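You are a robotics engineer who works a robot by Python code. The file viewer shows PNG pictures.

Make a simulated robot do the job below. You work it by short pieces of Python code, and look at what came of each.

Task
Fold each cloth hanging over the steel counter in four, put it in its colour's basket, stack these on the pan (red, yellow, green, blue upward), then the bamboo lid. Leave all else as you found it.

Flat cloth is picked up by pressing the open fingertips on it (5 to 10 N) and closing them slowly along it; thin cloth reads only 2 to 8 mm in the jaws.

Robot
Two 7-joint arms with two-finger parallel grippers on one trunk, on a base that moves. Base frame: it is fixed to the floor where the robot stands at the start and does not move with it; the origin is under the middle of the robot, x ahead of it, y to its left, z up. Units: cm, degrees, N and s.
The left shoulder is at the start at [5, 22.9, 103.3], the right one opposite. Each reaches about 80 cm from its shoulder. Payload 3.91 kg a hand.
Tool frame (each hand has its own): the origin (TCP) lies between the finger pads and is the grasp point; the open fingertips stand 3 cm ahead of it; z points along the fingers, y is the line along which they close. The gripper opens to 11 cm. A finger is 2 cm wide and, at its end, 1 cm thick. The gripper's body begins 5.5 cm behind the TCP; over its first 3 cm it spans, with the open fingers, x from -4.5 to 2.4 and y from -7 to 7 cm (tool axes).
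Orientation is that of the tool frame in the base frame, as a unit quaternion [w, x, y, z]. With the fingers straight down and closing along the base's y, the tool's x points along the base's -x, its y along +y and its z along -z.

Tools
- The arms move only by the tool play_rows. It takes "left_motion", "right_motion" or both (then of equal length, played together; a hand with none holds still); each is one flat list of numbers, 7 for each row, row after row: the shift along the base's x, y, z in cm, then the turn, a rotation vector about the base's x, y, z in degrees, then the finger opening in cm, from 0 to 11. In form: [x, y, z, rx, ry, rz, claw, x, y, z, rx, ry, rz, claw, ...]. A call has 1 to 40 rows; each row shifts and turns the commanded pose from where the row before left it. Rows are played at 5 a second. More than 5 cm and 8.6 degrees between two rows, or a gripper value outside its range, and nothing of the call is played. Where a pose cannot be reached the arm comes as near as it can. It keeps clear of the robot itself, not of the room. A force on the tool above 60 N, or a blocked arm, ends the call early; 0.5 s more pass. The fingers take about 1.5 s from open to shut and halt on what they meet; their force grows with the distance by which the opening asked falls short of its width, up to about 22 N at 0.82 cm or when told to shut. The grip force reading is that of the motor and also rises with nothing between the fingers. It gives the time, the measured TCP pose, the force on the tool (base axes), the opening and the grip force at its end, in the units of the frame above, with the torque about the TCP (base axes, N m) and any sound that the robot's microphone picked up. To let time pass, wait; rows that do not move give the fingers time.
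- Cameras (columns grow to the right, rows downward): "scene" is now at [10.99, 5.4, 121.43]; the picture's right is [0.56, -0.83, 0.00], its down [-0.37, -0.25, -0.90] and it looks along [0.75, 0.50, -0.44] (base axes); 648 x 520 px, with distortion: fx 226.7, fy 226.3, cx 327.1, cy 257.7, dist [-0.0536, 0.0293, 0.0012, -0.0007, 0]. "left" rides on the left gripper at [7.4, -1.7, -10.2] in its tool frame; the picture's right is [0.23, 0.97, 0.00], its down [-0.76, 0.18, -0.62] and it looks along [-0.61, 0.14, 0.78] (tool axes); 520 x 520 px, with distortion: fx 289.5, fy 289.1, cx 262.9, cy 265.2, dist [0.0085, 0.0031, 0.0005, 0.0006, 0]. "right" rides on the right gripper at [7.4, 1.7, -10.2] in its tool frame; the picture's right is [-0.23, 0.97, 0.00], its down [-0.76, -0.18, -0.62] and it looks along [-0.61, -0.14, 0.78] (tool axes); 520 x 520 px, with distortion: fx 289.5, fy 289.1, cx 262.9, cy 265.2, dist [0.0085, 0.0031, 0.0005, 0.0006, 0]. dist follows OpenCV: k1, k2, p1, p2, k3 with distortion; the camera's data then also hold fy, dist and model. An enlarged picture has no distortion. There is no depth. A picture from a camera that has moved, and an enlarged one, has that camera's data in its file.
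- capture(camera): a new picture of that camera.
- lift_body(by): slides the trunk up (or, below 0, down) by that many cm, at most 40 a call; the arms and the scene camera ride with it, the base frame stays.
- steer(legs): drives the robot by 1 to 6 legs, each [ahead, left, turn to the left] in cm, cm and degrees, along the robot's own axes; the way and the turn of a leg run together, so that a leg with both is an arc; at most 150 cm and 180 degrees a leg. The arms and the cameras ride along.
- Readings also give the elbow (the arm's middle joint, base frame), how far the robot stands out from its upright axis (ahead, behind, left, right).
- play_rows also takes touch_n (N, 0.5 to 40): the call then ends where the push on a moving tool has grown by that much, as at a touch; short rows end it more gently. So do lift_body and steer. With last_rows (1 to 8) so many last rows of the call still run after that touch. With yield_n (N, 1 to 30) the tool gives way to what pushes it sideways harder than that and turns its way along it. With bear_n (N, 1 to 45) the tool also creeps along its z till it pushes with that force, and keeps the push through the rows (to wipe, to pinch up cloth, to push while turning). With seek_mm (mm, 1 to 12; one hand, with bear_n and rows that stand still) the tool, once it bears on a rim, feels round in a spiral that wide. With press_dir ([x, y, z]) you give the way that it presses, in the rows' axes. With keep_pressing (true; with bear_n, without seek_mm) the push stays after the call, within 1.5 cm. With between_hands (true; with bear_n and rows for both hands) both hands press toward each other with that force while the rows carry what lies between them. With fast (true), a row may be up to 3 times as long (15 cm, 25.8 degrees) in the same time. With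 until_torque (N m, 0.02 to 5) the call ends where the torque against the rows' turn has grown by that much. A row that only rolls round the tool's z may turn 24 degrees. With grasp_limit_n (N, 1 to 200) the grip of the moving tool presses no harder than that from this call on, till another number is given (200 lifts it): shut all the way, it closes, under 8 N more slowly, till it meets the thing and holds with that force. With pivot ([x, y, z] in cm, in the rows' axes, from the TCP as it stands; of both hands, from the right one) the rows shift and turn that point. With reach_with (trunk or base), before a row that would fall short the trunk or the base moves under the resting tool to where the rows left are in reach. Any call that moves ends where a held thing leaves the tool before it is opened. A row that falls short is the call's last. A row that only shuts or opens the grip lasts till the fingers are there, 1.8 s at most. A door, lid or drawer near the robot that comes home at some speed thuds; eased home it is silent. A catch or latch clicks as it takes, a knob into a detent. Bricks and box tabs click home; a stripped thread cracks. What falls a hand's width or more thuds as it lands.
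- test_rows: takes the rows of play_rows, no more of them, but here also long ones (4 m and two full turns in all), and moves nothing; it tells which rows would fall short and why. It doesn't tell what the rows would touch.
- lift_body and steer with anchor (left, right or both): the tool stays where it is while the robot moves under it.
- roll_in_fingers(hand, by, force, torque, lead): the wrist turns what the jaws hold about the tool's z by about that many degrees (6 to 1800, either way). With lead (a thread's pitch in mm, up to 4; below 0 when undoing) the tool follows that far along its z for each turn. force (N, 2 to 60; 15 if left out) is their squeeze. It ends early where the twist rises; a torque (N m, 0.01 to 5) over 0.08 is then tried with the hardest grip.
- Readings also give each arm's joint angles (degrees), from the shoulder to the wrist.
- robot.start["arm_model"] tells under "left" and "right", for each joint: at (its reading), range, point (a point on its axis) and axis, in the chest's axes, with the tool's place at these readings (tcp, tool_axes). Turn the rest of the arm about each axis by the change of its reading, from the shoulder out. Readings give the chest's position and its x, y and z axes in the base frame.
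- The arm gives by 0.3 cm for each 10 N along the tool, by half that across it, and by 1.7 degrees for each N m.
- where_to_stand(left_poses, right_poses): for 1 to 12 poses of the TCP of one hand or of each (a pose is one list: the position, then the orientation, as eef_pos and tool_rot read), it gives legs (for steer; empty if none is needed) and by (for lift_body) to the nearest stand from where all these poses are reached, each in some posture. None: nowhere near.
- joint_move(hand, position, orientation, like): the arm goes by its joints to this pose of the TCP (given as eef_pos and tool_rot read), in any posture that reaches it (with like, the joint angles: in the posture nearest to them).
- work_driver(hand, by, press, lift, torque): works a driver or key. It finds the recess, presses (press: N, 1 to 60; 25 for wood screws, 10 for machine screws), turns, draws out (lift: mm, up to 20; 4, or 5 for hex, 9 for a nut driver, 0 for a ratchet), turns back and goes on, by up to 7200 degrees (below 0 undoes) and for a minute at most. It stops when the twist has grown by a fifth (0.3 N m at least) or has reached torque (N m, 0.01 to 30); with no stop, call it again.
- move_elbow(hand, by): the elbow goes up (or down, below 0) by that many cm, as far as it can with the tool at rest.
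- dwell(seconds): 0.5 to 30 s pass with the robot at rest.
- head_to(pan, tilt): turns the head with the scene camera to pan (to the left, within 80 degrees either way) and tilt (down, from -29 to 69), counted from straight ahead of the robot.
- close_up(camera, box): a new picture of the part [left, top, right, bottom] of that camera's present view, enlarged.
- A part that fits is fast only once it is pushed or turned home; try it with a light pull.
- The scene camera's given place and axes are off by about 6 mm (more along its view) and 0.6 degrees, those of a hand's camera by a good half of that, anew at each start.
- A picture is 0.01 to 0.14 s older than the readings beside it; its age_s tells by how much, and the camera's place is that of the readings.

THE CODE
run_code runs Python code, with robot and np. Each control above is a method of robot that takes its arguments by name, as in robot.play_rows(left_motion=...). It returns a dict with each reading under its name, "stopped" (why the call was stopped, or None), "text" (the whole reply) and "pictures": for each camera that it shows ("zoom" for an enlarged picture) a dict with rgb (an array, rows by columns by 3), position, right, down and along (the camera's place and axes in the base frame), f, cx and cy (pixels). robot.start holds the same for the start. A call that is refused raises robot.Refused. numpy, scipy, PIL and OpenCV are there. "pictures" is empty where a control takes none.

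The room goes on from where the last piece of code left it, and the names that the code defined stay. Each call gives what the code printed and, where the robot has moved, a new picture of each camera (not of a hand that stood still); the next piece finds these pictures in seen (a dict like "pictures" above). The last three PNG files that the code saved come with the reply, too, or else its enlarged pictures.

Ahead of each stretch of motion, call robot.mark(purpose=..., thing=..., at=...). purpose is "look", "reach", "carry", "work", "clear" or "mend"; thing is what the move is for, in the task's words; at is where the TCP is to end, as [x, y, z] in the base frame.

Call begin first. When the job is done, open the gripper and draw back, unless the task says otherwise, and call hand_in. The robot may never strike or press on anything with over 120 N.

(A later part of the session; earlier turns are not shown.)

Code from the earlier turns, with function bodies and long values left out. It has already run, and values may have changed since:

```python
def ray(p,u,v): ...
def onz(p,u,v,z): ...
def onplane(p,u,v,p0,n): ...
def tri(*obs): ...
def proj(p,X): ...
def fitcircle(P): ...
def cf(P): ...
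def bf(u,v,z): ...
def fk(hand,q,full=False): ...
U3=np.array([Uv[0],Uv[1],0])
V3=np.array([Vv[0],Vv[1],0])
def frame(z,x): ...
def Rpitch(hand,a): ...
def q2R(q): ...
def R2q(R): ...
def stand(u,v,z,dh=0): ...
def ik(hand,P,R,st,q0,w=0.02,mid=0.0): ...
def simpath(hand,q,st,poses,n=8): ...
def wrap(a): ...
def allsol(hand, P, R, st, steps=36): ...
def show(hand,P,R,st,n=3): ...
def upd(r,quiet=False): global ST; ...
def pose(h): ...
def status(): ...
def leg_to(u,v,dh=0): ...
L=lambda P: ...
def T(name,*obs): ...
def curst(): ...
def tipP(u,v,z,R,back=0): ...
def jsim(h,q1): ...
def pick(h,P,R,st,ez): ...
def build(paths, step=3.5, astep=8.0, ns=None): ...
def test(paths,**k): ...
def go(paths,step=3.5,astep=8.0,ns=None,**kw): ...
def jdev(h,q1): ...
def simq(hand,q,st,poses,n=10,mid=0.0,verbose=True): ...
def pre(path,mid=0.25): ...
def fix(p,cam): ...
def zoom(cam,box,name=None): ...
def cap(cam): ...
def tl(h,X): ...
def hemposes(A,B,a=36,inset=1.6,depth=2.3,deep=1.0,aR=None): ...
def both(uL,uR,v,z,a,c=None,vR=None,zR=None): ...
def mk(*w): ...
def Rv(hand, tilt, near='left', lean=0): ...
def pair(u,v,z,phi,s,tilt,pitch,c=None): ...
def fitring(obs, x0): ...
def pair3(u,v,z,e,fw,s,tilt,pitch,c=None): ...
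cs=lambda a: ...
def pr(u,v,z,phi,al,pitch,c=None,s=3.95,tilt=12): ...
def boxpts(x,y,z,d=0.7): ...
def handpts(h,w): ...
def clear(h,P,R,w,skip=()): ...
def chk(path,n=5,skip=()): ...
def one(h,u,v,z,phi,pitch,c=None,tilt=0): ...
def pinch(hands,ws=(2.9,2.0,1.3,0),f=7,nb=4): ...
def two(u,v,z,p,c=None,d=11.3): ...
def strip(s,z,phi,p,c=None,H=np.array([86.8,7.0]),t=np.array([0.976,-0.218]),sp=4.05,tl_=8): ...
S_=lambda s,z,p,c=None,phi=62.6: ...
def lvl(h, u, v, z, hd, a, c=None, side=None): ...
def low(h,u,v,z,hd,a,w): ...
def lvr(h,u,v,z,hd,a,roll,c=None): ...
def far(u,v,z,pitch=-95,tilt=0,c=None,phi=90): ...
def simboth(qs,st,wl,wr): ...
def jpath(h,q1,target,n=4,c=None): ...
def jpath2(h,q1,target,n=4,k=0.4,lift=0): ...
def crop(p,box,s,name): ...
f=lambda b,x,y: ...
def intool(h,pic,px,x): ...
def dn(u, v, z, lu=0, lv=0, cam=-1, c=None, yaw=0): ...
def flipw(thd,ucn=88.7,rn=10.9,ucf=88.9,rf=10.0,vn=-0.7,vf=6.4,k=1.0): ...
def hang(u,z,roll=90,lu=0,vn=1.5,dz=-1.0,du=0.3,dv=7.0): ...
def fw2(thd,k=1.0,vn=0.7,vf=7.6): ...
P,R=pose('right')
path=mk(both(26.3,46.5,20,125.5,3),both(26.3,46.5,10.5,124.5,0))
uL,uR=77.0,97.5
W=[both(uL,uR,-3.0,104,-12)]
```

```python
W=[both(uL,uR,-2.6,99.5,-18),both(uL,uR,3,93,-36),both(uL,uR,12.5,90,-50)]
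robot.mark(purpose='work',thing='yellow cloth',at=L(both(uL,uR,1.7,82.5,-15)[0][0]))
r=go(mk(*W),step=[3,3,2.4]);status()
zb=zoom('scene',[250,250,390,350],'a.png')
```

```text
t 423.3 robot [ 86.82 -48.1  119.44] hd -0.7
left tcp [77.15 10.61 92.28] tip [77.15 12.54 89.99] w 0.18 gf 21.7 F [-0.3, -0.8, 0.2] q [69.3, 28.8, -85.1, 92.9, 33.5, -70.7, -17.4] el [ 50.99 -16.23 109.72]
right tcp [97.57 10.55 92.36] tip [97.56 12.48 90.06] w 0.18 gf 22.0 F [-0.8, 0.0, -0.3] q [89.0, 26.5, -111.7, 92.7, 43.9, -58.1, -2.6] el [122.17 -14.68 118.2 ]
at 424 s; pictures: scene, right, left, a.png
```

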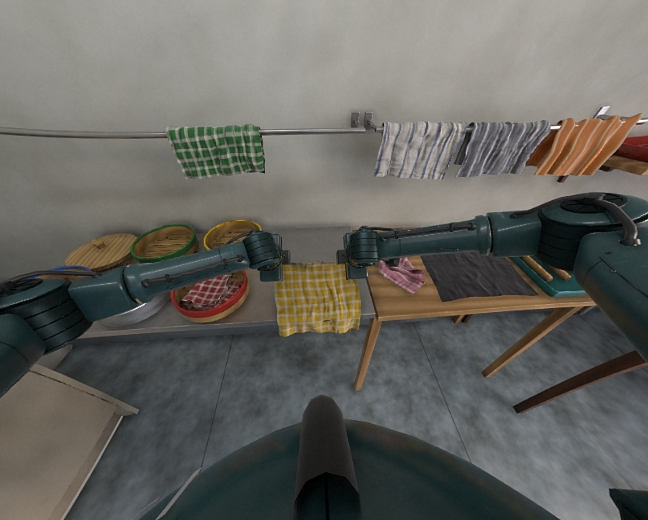

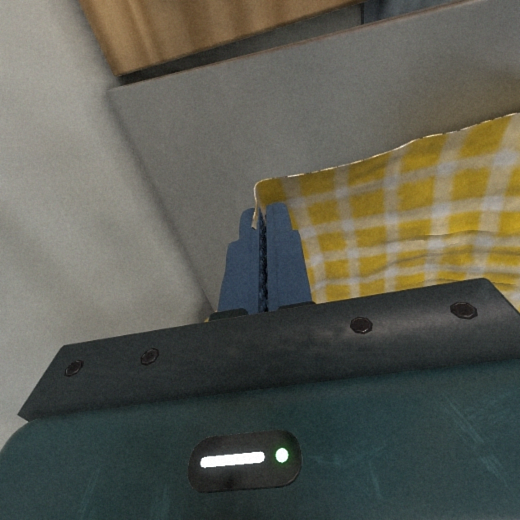

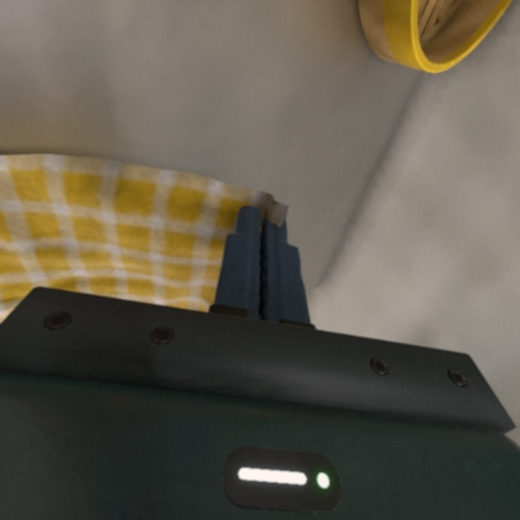

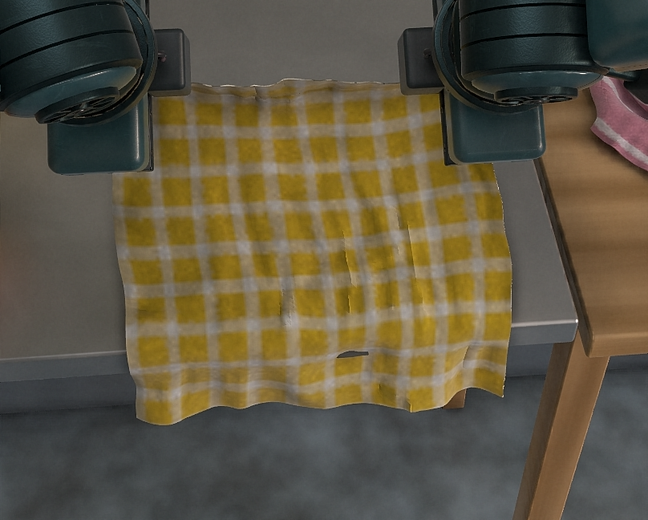

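```python
r=go(mk(both(uL,uR,15.9,90,-50)),step=1.7);status()
zb=zoom('scene',[250,250,390,350],'a.png')
```

```text
t 425.1 robot [ 86.82 -48.1  119.74] hd -0.7
left tcp [76.94 13.94 92.3 ] tip [76.94 15.87 90.01] w 0.18 gf 22.2 F [-0.2, -0.6, -0.2] q [70.7, 25.9, -85.5, 84.0, 36.0, -65.9, -21.2] el [ 52.43 -15.34 110.41]
right tcp [97.43 14.   92.2 ] tip [97.46 15.93 89.9 ] w 0.18 gf 21.8 F [-0.5, -0.2, -0.4] q [88.5, 22.6, -112.0, 82.9, 47.6, -54.0, -7.7] el [120.21 -13.95 118.21]
at 425 s; pictures: scene, right, left, a.png
```

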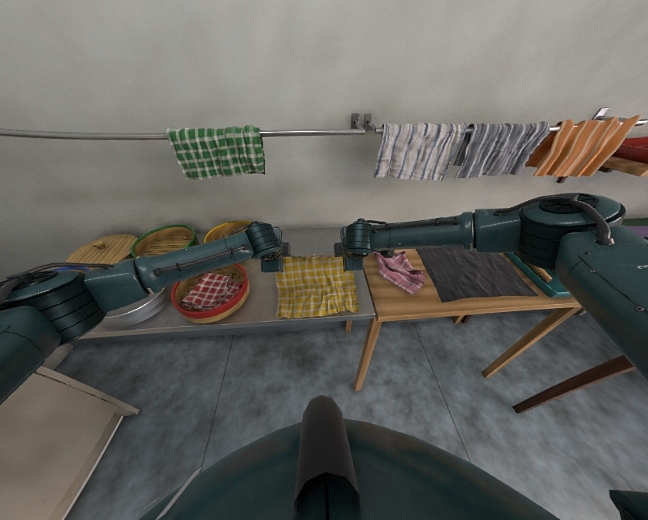

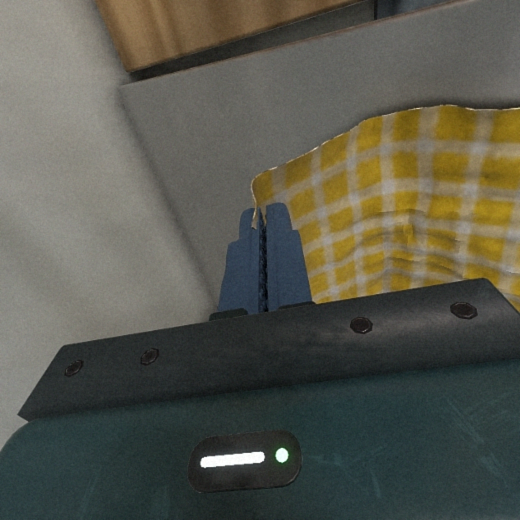

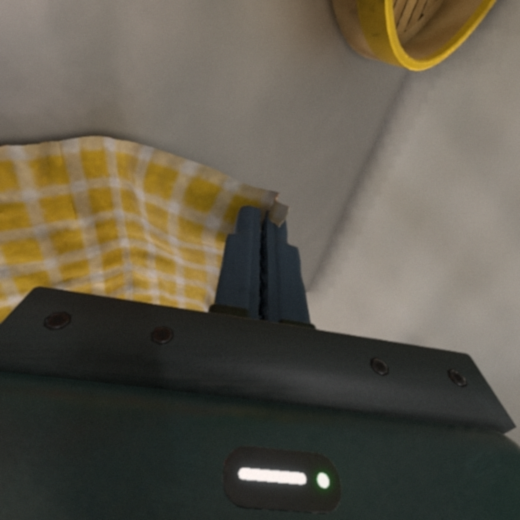

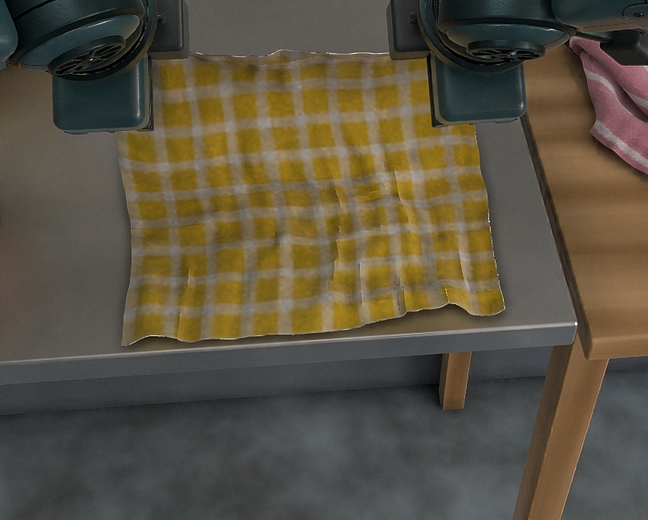

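```python
print([cf(onz(zb,*p,80.3)).round(1).tolist() for p in((122,345),(130,260),(122,165),(310,332),(505,311),(492,230),(480,160))])
W=[both(uL,uR,14.9,90.1,-50),both(uL,uR,11.6,88.1,-48),both(uL,uR,7.6,85.2,-40)]
r=go(mk(*W),step=[1.5,2.2,2]);status()
zb=zoom('scene',[250,260,390,360],'a.png');zl=zoom('left',[60,90,340,370],'b.png');zr=zoom('right',[190,80,470,360],'c.png')
```

```text
[[76.0, 0.5, 80.3], [76.0, 6.9, 80.3], [74.7, 15.5, 80.3], [87.5, 0.5, 80.3], [99.8, 1.1, 80.3], [100.1, 7.5, 80.3], [100.3, 13.9, 80.3]]
t 427.1 robot [ 86.82 -48.1  119.51] hd -0.7
left tcp [76.98  5.29 87.22] tip [76.98  7.58 85.29] w 0.18 gf 22.2 F [-0.2, -1.0, -0.4] q [59.7, 32.5, -90.6, 103.0, 9.9, -71.1, -2.1] el [ 49.21 -19.03 105.72]
right tcp [97.56  5.26 87.22] tip [97.54  7.56 85.29] w 0.18 gf 21.6 F [-0.7, 0.2, -0.4] q [80.5, 28.4, -116.6, 102.8, 17.0, -65.2, 16.7] el [123.24 -15.66 113.9 ]
at 427 s; pictures: scene, right, left, a.png, b.png, c.png
```

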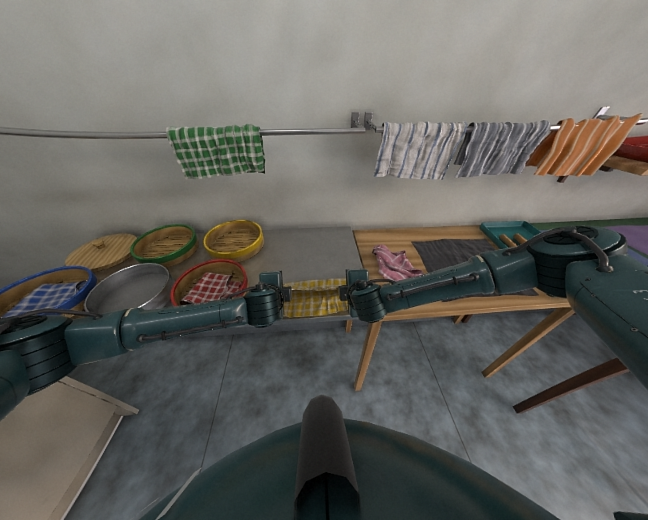

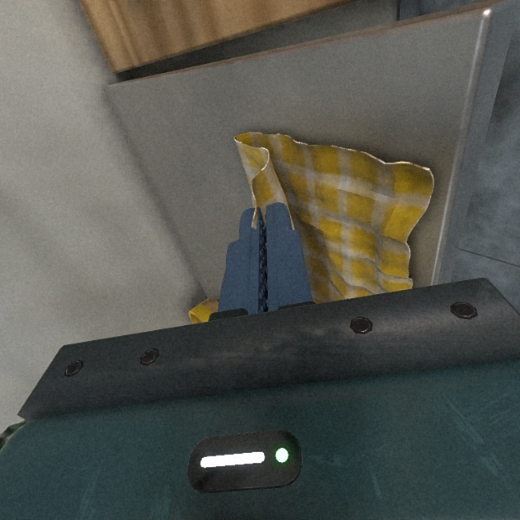

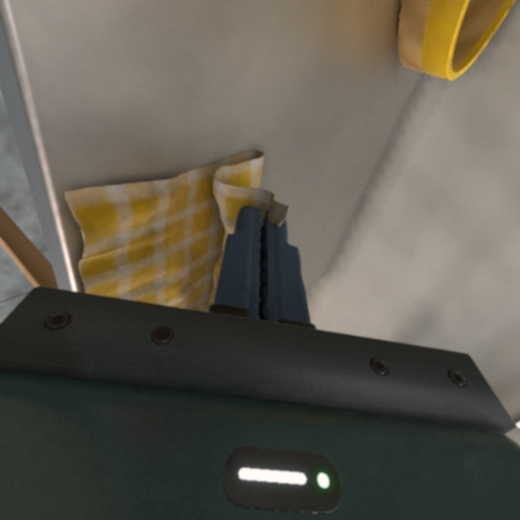

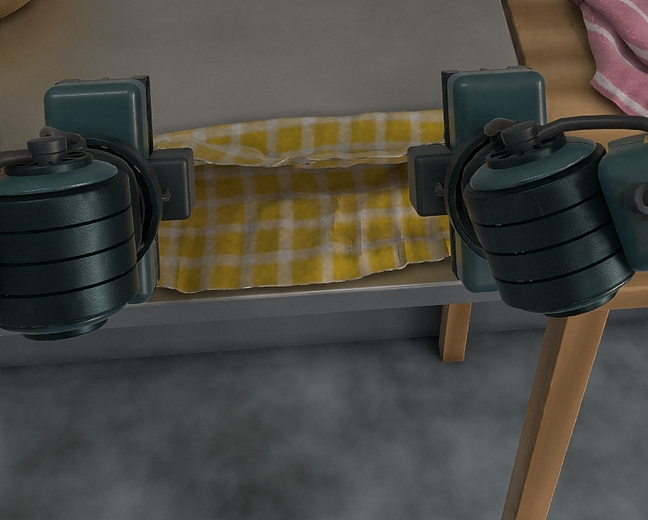

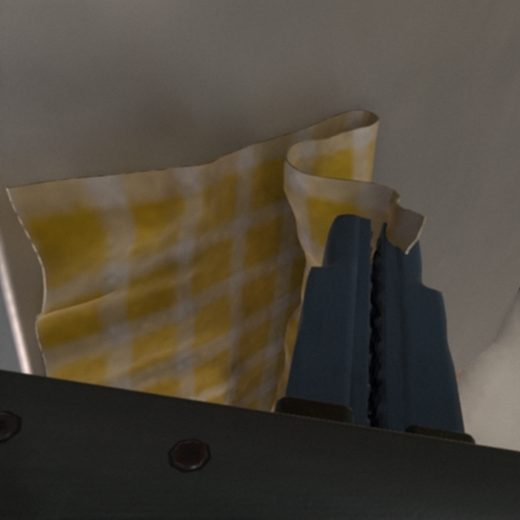

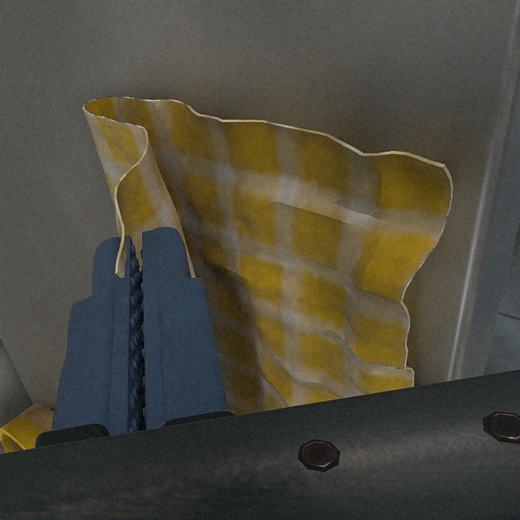

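```python
print([cf(onz(zb,*p,81.0)).round(1).tolist() for p in((160,135),(300,117),(440,110))])
W=[both(uL,uR+0.3,4.6,83.6,-30),both(uL,uR+0.5,2.0,82.8,-20,vR=2.4)]
r=go(mk(*W),step=[1.8,1.4]);status()
zb=zoom('scene',[250,260,390,360],'a.png');zl=zoom('left',[100,90,360,350],'b.png');zr=zoom('right',[170,80,430,340],'c.png')
```

```text
[[77.7, 12.8, 81.0], [87.4, 13.7, 81.0], [97.4, 13.6, 81.0]]
t 428.9 robot [ 86.81 -48.1  119.52] hd -0.7
left tcp [77.03 -0.76 83.75] tip [77.03  2.06 82.72] w 0.18 gf 22.0 F [-0.2, -0.7, -0.1] q [47.7, 32.4, -99.7, 105.6, -27.8, -79.1, 15.4] el [ 49.19 -22.7  100.89]
right tcp [97.88 -0.43 83.78] tip [97.89  2.39 82.76] w 0.18 gf 21.5 F [-0.4, 0.0, -0.3] q [67.8, 26.4, -124.2, 105.3, -16.7, -84.2, 33.0] el [122.3  -17.23 107.69]
at 429 s; pictures: scene, right, left, a.png, b.png, c.png
```

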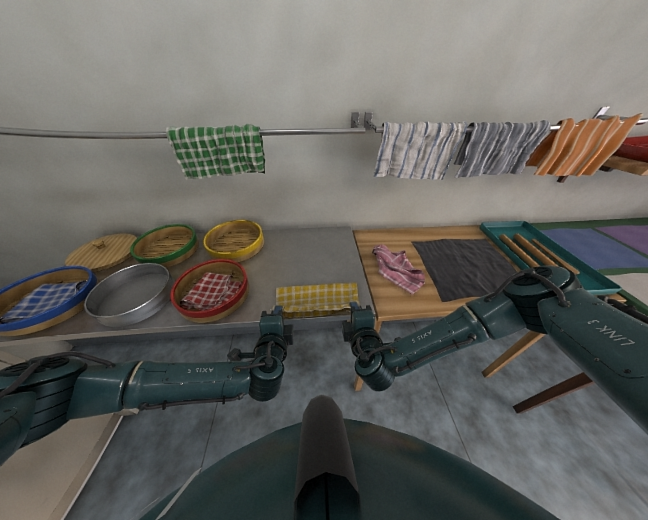

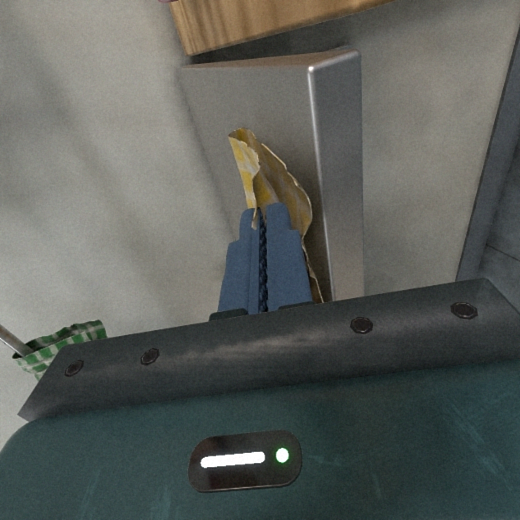

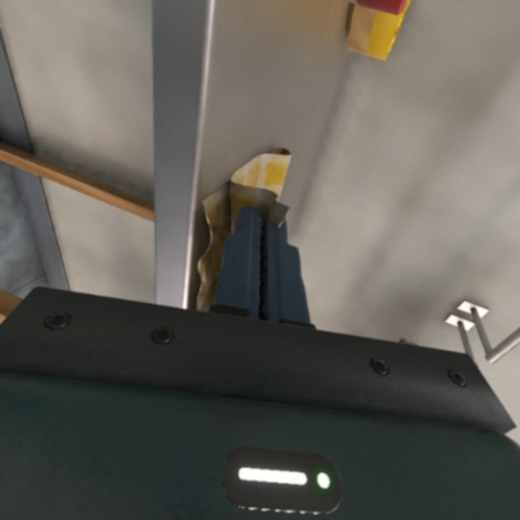

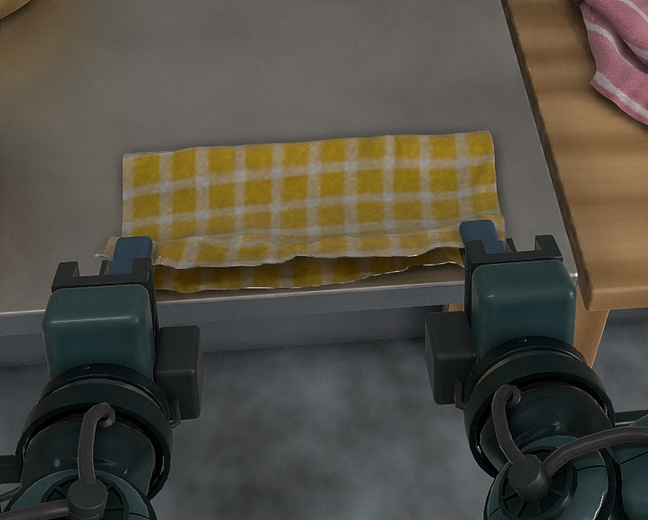

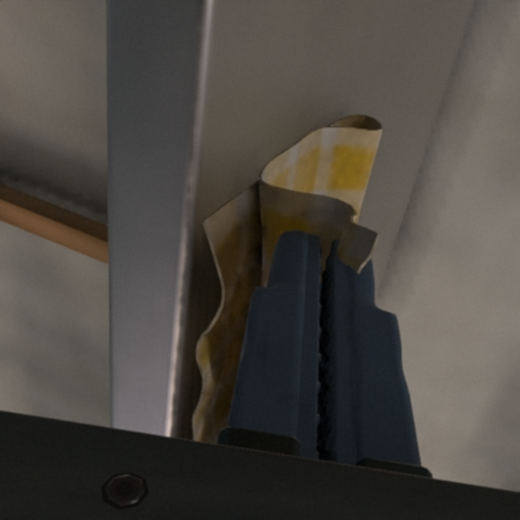

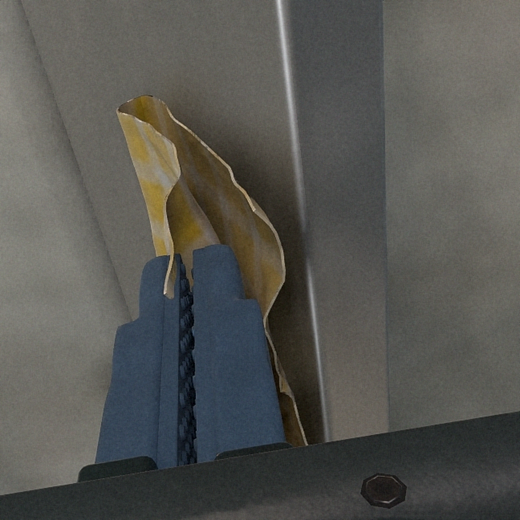

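```python
print([cf(onz(zb,*p,80.8)).round(1).tolist() for p in((124,155),(300,142),(490,131))],[cf(onz(zb,*p,80.3)).round(1).tolist() for p in((180,292),(300,287),(440,262))])
r=go(mk(both(uL,uR+0.5,3.3,81.45,-22,vR=3.7,zR=81.45)),step=1.2)
dl=list(-V3*0.58);dr=list(-V3*0.66)
r=upd(robot.play_rows(left_motion=[0,0,0,0,0,0,0]*4+(dl+[0,0,0,0])*5,right_motion=[0,0,0,0,0,0,0]*4+(dr+[0,0,0,0])*5,bear_n=3,press_dir=[0,0,-1]));status()
zb=zoom('scene',[250,260,390,360],'a.png');zl=zoom('left',[100,90,360,350],'b.png');zr=zoom('right',[170,80,430,340],'c.png')
```

```text
[[75.3, 11.4, 80.8], [87.3, 11.6, 80.8], [100.6, 11.6, 80.8]] [[79.6, 0.5, 80.3], [86.9, 0.3, 80.3], [95.7, 1.4, 80.3]]
t 432.3 robot [ 86.82 -48.1  119.51] hd -0.7
left tcp [76.99 -2.44 82.04] tip [76.99  0.34 80.92] w 0.18 gf 21.7 F [-0.5, -1.1, 0.4] q [45.1, 32.4, -99.9, 105.7, -28.3, -79.4, 15.5] el [ 49.22 -23.57 100.  ]
right tcp [98.12 -2.4  82.4 ] tip [98.13  0.38 81.27] w 0.18 gf 21.8 F [-0.6, 0.8, -0.2] q [65.3, 27.4, -124.1, 106.9, -17.4, -84.8, 32.7] el [122.77 -18.02 106.59]
at 433 s; pictures: scene, right, left, a.png, b.png, c.png
```

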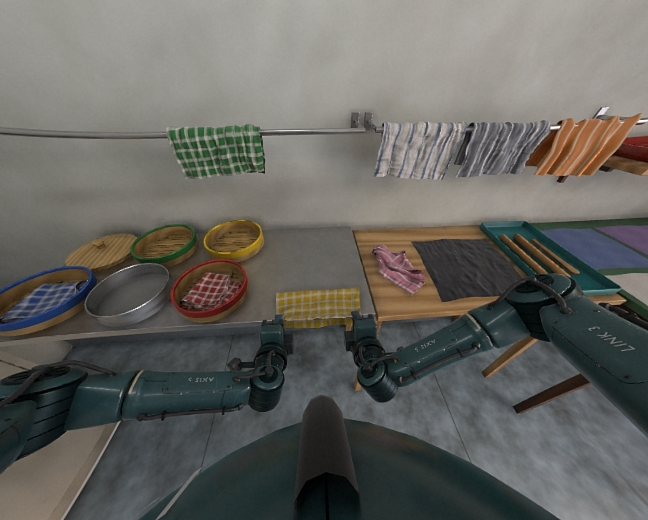

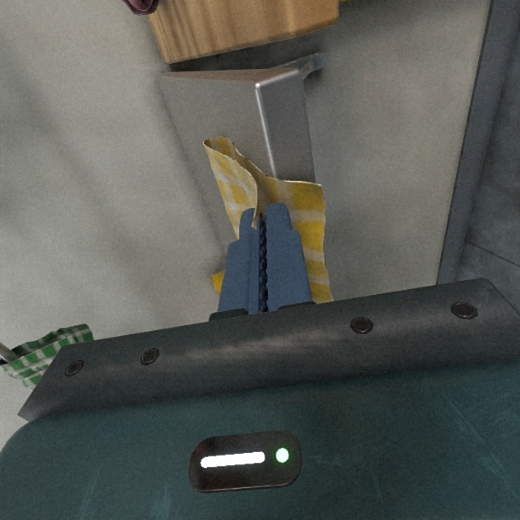

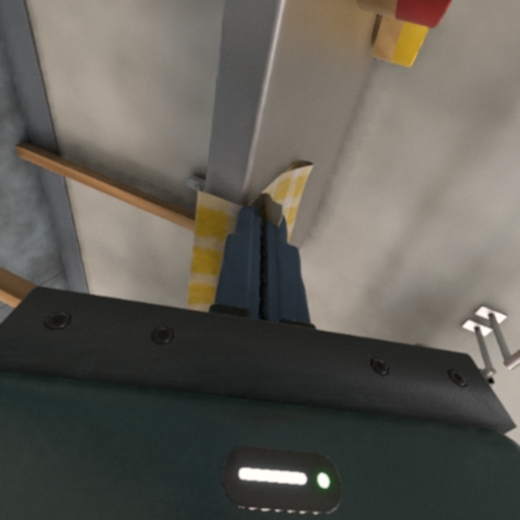

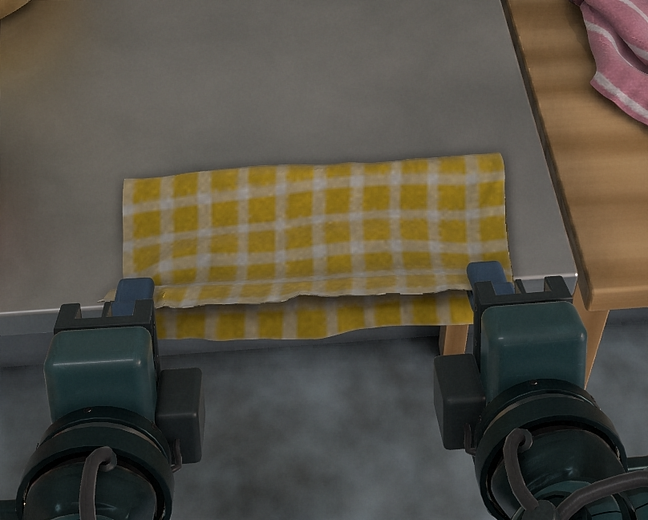

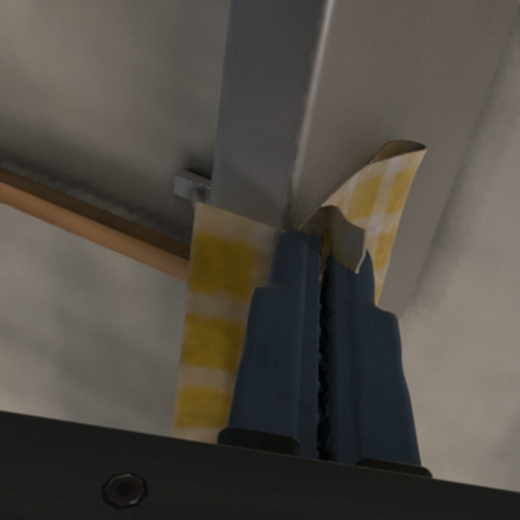

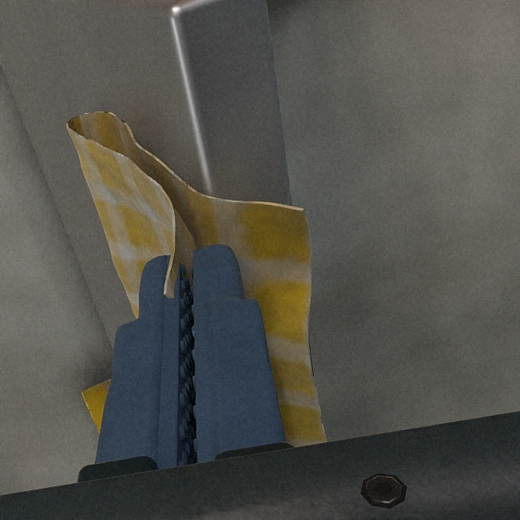

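```python
print([cf(onz(zb,*p,80.8)).round(1).tolist() for p in((124,180),(300,166),(501,153))])
r=go(mk(both(uL,uR+0.5,-0.6,81.9,-17,vR=-0.4,zR=81.9)),step=1.2)
robot.mark(purpose='reach',thing='yellow cloth',at=L(lvl('left',76.8,-0.6,80,0,4)[0]))
path={'left':[lvl('left',uL,-0.7,82.1,0,-17,1.6),lvl('left',uL,-2.4,82.0,0,-13,2.0),lvl('left',uL,-4.2,81.6,0,-6,3.2),low('left',76.8,-4.0,76.6,0,4,7.0)]}
r=go(path,step=[1,1.7,1.8,2],ns=[3,0,0,3]);status()
zb=zoom('scene',[250,270,390,370],'a.png');zl=zoom('left',[130,60,390,320],'b.png')
```

```text
[[75.5, 9.2, 80.8], [87.2, 9.4, 80.8], [101.0, 9.5, 80.8]]
t 435.9 robot [ 86.82 -48.1  119.42] hd -0.7
left tcp [76.82 -7.24 79.88] tip [76.84 -4.25 80.1 ] w 7.03 gf 0.1 F [-0.6, -0.6, -0.5] q [35.6, 26.3, -108.8, 90.1, -62.0, -93.5, 31.8] el [ 52.1 -26.4  95.8]
right tcp [97.95 -3.23 82.84] tip [97.95 -0.36 81.96] w 0.18 gf 21.5 F [-0.5, -0.3, -0.5] q [63.4, 26.6, -125.2, 106.6, -23.4, -89.4, 34.2] el [122.46 -18.37 105.61]
at 436 s; pictures: scene, right, left, a.png, b.png
```

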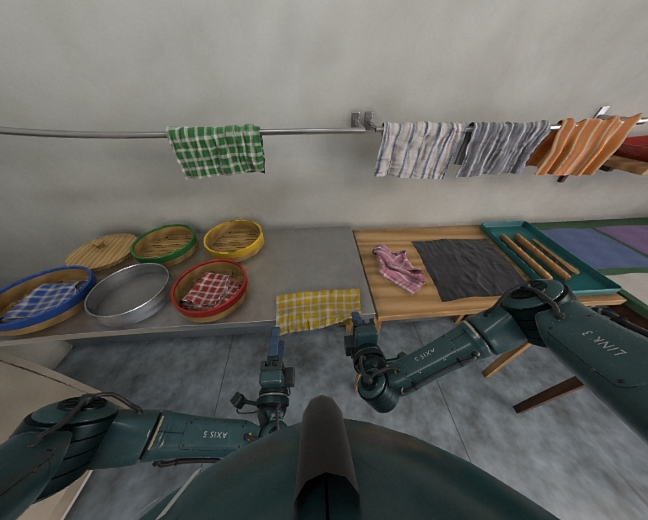

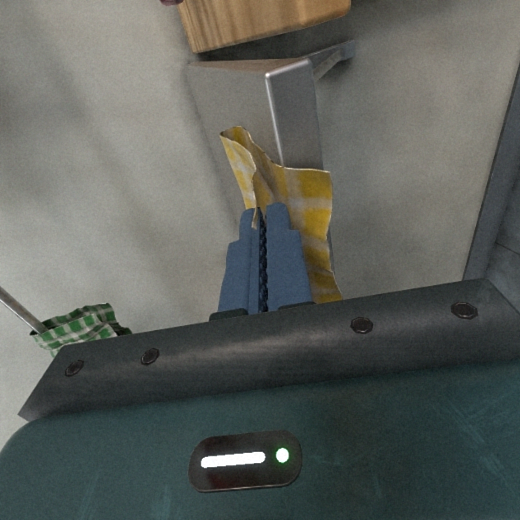

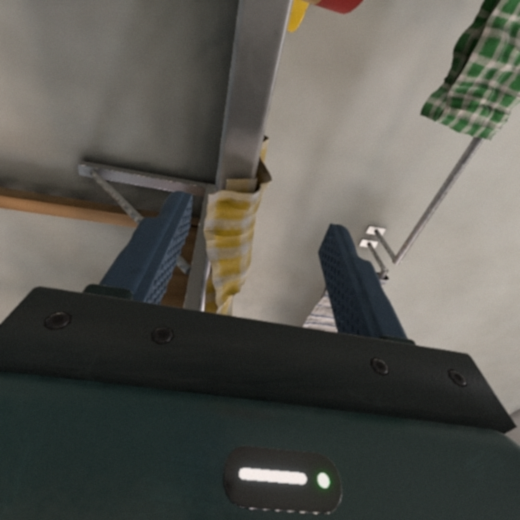

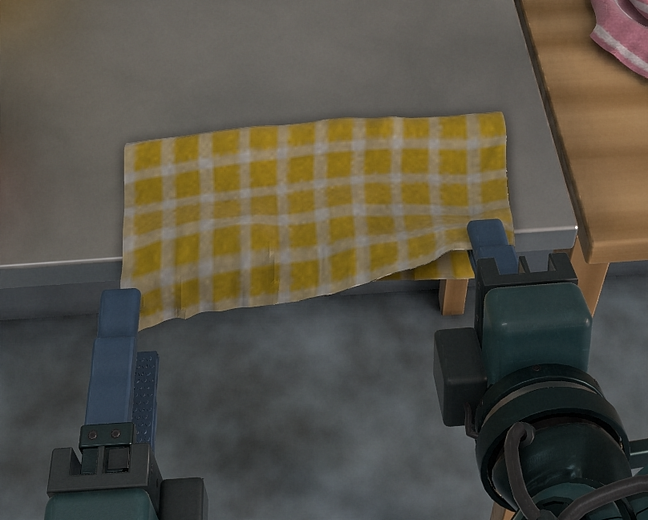

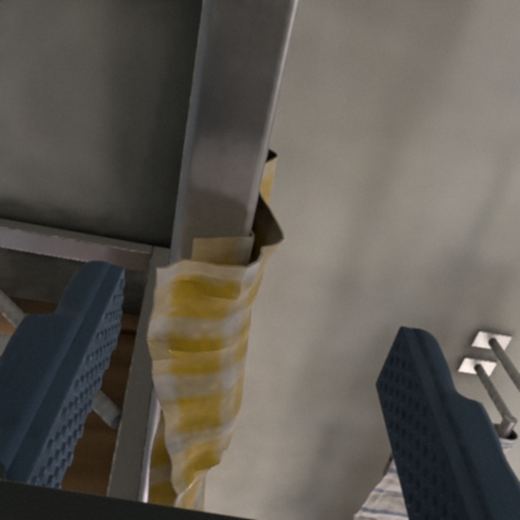

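```python
for u in(75.2,75.6,76.0): print('L',u,[cf(onplane(zl,*p,bf(u,0,0),U3)).round(1).tolist() for p in((193,238),(253,236),(158,268),(250,266),(283,238),(272,151))])
print([cf(onz(zb,*p,80.8)).round(1).tolist() for p in((125,144),(300,123),(503,112))], cf(onplane(zb,121,275,bf(0,-1,0),V3)))
z2=zoom('left',[195,140,295,240],'b.png')
```

```text
L 75.2 [[75.2, -3.2, 78.1], [75.2, -2.3, 79.7], [75.2, -5.2, 77.3], [75.2, -4.2, 79.5], [75.2, -2.0, 80.5], [75.2, 6.6, 81.0]]
L 75.6 [[75.6, -2.2, 78.1], [75.6, -1.2, 79.8], [75.6, -4.3, 77.3], [75.6, -3.3, 79.6], [75.6, -0.9, 80.7], [75.6, 8.2, 81.2]]
L 76.0 [[76.0, -1.2, 78.2], [76.0, -0.2, 80.0], [76.0, -3.5, 77.3], [76.0, -2.4, 79.8], [76.0, 0.1, 81.0], [76.0, 9.8, 81.5]]
[[75.6, 8.2, 80.8], [87.2, 9.1, 80.8], [101.0, 9.0, 80.8]] [76.03 -1.   79.77]
at 436 s; pictures: b.png
```

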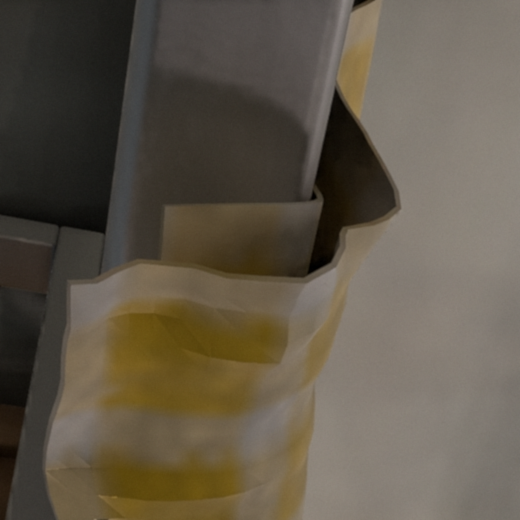

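```python
u=77.1
path={'left':[low('left',u,-3.0,76.1,0,5,7.2),low('left',u,0.3,76.3,0,6,7.2),low('left',u,-0.45,77.6,0,4,6.2),low('left',u,-0.5,78.5,0,3,5.2),low('left',u,-0.6,79.5,0,3,3.6)]}
r=go(path,step=[2,1.8,1.3,0.9,0.6])
zl=zoom('left',[180,130,320,270],'b.png');status()
```

```text
t 437.5 robot [ 86.82 -48.1  119.41] hd -0.7
left tcp [77.05 -3.61 81.16] tip [77.05 -0.61 81.32] w 3.58 gf 0.0 F [-0.2, -0.6, 0.0] q [38.4, 26.3, -105.4, 89.9, -58.4, -88.7, 30.2] el [ 52.13 -25.24  96.6 ]
right tcp [97.95 -3.24 82.83] tip [97.94 -0.37 81.95] w 0.18 gf 21.8 F [-0.6, -0.2, -0.2] q [63.4, 26.6, -125.2, 106.6, -23.4, -89.4, 34.2] el [122.46 -18.37 105.61]
at 438 s; pictures: scene, left, b.png
```

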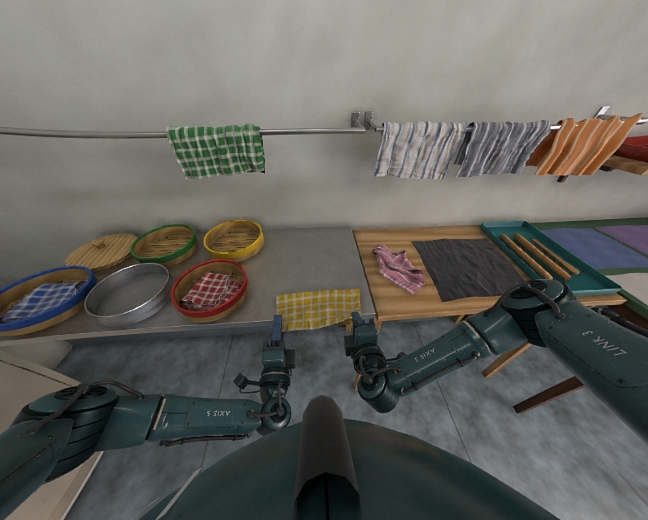

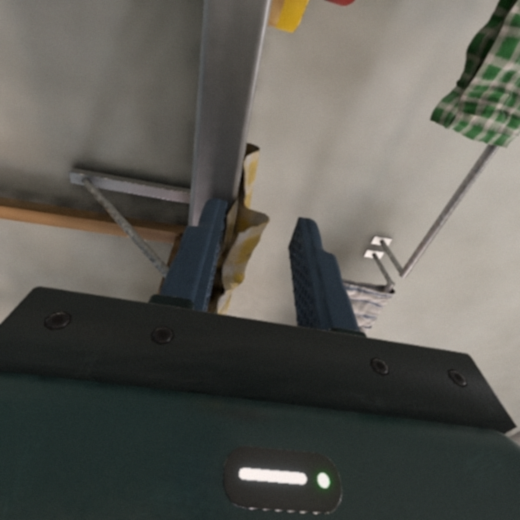

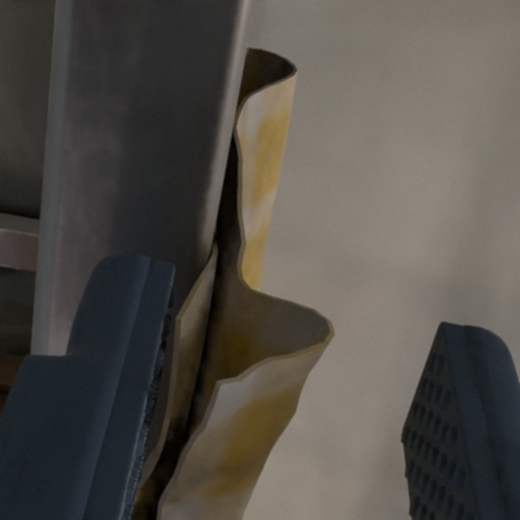

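```python
r=go({'left':[low('left',u,-0.6,79.95,0,3,1.4),low('left',u,-0.6,80.05,0,3,0.0)]},ns=[3,1]);status()
zl=zoom('left',[180,130,320,270],'b.png');zr=zoom('right',[170,80,430,340],'c.png');zb=zoom('scene',[250,270,390,370],'a.png')
```

```text
t 438.6 robot [ 86.82 -48.1  119.43] hd -0.7
left tcp [77.11 -3.67 79.85] tip [77.1  -0.67 80.01] w 0.22 gf 21.9 F [-0.8, -1.0, -0.1] q [38.1, 24.9, -106.7, 86.6, -58.4, -89.0, 32.4] el [ 52.76 -25.25  96.29]
right tcp [97.95 -3.23 82.83] tip [97.95 -0.36 81.95] w 0.18 gf 21.8 F [-0.7, -0.3, -0.3] q [63.4, 26.6, -125.2, 106.6, -23.4, -89.4, 34.2] el [122.46 -18.37 105.61]
at 439 s; pictures: scene, left, b.png, c.png, a.png
```

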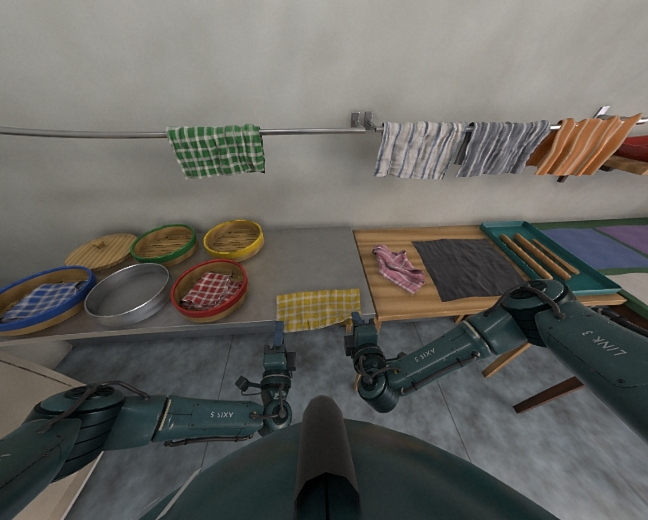

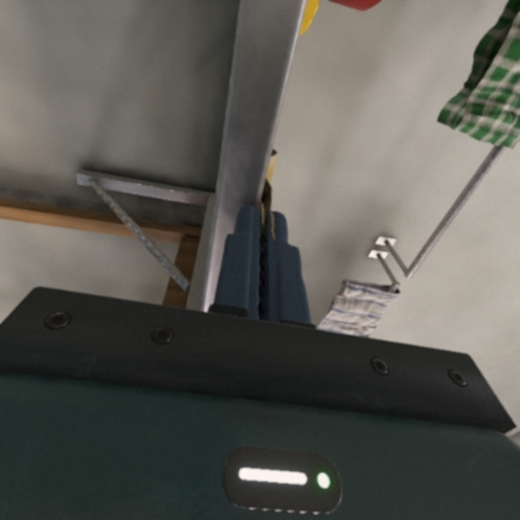

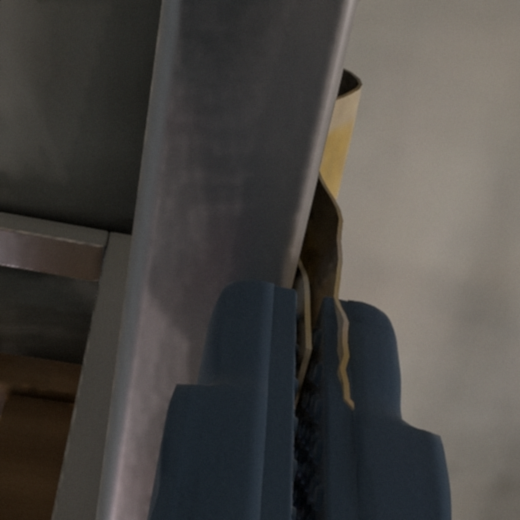

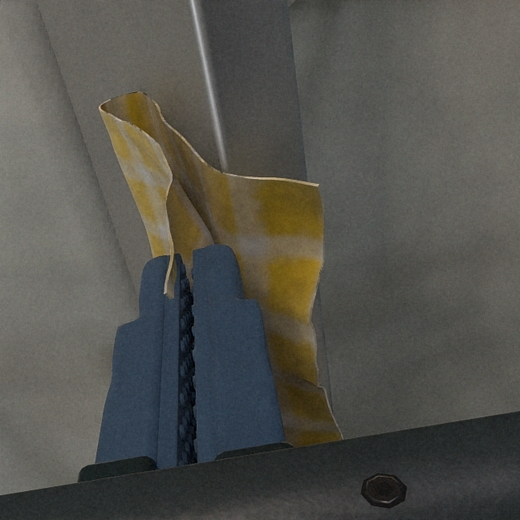

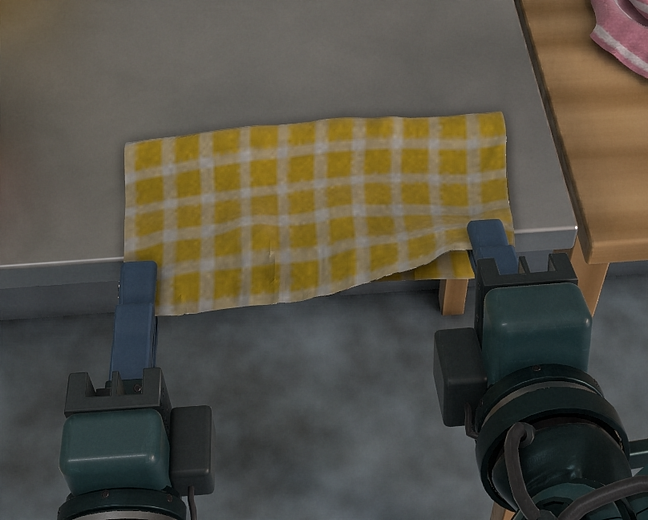

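```python
path={'right':[lvl('right',98,-0.8,81.8,0,-17,2.4),lvl('right',98,-4.0,80.9,0,-15,2.8),dn(92,0,89.5,0,38,-1,3.6,yaw=45),dn(77.6,6.6,84,4,8,-1,4.2)]}
chk(path);pre(path)
robot.mark(purpose='clear',thing='yellow cloth',at=L(path['right'][1][0]))
r=go({'right':path['right'][:2]},step=[1,1.8],ns=[3,0])
zb=zoom('scene',[250,270,390,370],'a.png')
robot.mark(purpose='reach',thing='yellow cloth',at=L(dn(77.5,6.8,80.3,4,8)[0]))
r=go({'right':path['right'][2:]},step=3.3);status()
zr=zoom('right',[130,90,390,350],'c.png')
```

```text
right [((2.1, 'top'), (30.7, 'red')), ((31.5, 'red'), (31.2, 'red')), ((7.4, 'top'), (19.9, 'top')), ((3.6, 'top'), (7.3, 'red'))]
  right [  58.   29. -120.  107.  -27.  -88.   30.] 0.0 elbow [123.57 -20.02 103.95] min z 103.9
  right [  50.   31. -116.  108.  -36.  -91.   27.] 0.0 elbow [124.22 -22.65 101.09] min z 101.1
  right [ 55.  25. -78. 114.  22. -92.  27.] 0.0 elbow [121.31 -19.24 103.28] min z 101.3
  right [ 63. -20. -62.  37.  37. -87.  49.] 0.01 elbow [ 97.93 -17.07 107.35] min z 102.3
t 443.9 robot [ 86.82 -48.1  119.43] hd -0.7
left tcp [77.11 -3.68 79.87] tip [77.1  -0.68 80.03] w 0.22 gf 22.0 F [-0.7, -0.8, -0.3] q [38.0, 24.9, -106.6, 86.6, -58.3, -89.0, 32.4] el [ 52.76 -25.25  96.29]
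right tcp [77.4   6.21 87.02] tip [77.6   6.62 84.06] w 4.3 gf 0.1 F [-0.4, -0.1, -0.2] q [64.0, -19.4, -63.6, 36.5, 39.2, -86.9, 49.9] el [ 98.   -16.87 107.71]
at 444 s; pictures: scene, right, a.png, c.png
```

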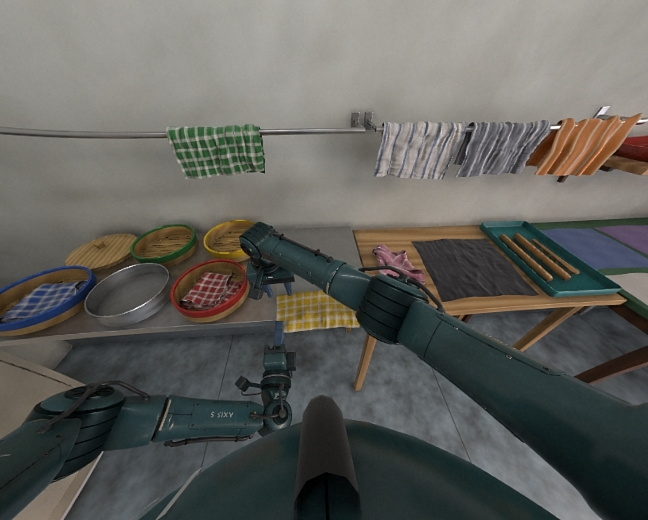

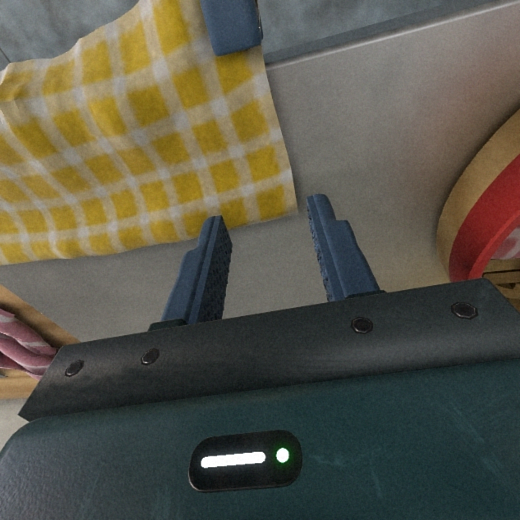

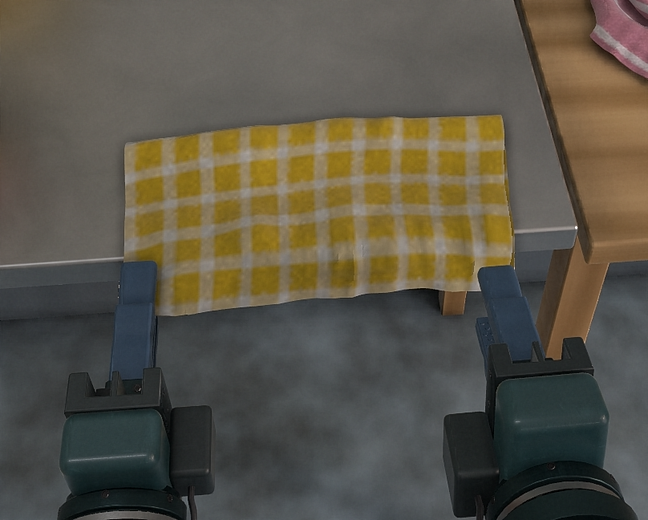

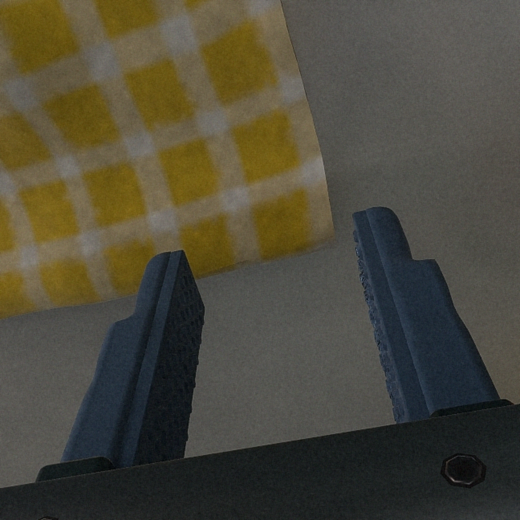

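```python
E=[cf(onz(zr,*p,zz)).round(2) for p,zz in(((333,237),80.7),((323,165),80.7),((305,90),80.4),((220,275),80.7))];print(E)
print([cf(onz(zb,*p,zz)).round(1).tolist() for p,zz in(((501,115),80.8),((508,175),80.4),((513,235),80.3))])
ue=min(E[0][0],E[1][0]);vc=E[0][1]
r=go({'right':[dn(ue+1.5,vc-2.0,80.6,4,7,-1,4.2)]},step=1.8)
r=pinch(['right'],f=7,nb=3);status()
zr=zoom('right',[170,130,370,330],'c.png');zb=zoom('scene',[250,270,390,370],'a.png')
```

```text
[array([76.3 ,  8.61, 80.7 ]), array([76.21,  6.08, 80.7 ]), array([76.34,  4.  , 80.4 ]), array([80.29,  9.39, 80.7 ])]
[[100.9, 8.7, 80.8], [100.5, 4.0, 80.4], [100.0, -0.4, 80.3]]
t 451.5 robot [ 86.82 -48.1  119.44] hd -0.7
left tcp [77.1  -3.69 79.9 ] tip [77.09 -0.69 80.06] w 0.22 gf 21.7 F [-0.1, -0.8, -0.1] q [38.1, 24.9, -106.6, 86.6, -58.3, -89.0, 32.4] el [ 52.76 -25.25  96.29]
right tcp [77.43  6.33 83.3 ] tip [77.63  6.71 80.33] w 0.48 gf 4.2 F [-1.3, 1.2, 7.1] q [63.0, -23.4, -63.5, 25.2, 38.4, -79.7, 46.2] el [ 96.08 -17.95 107.6 ]
at 452 s; pictures: scene, right, c.png, a.png
```

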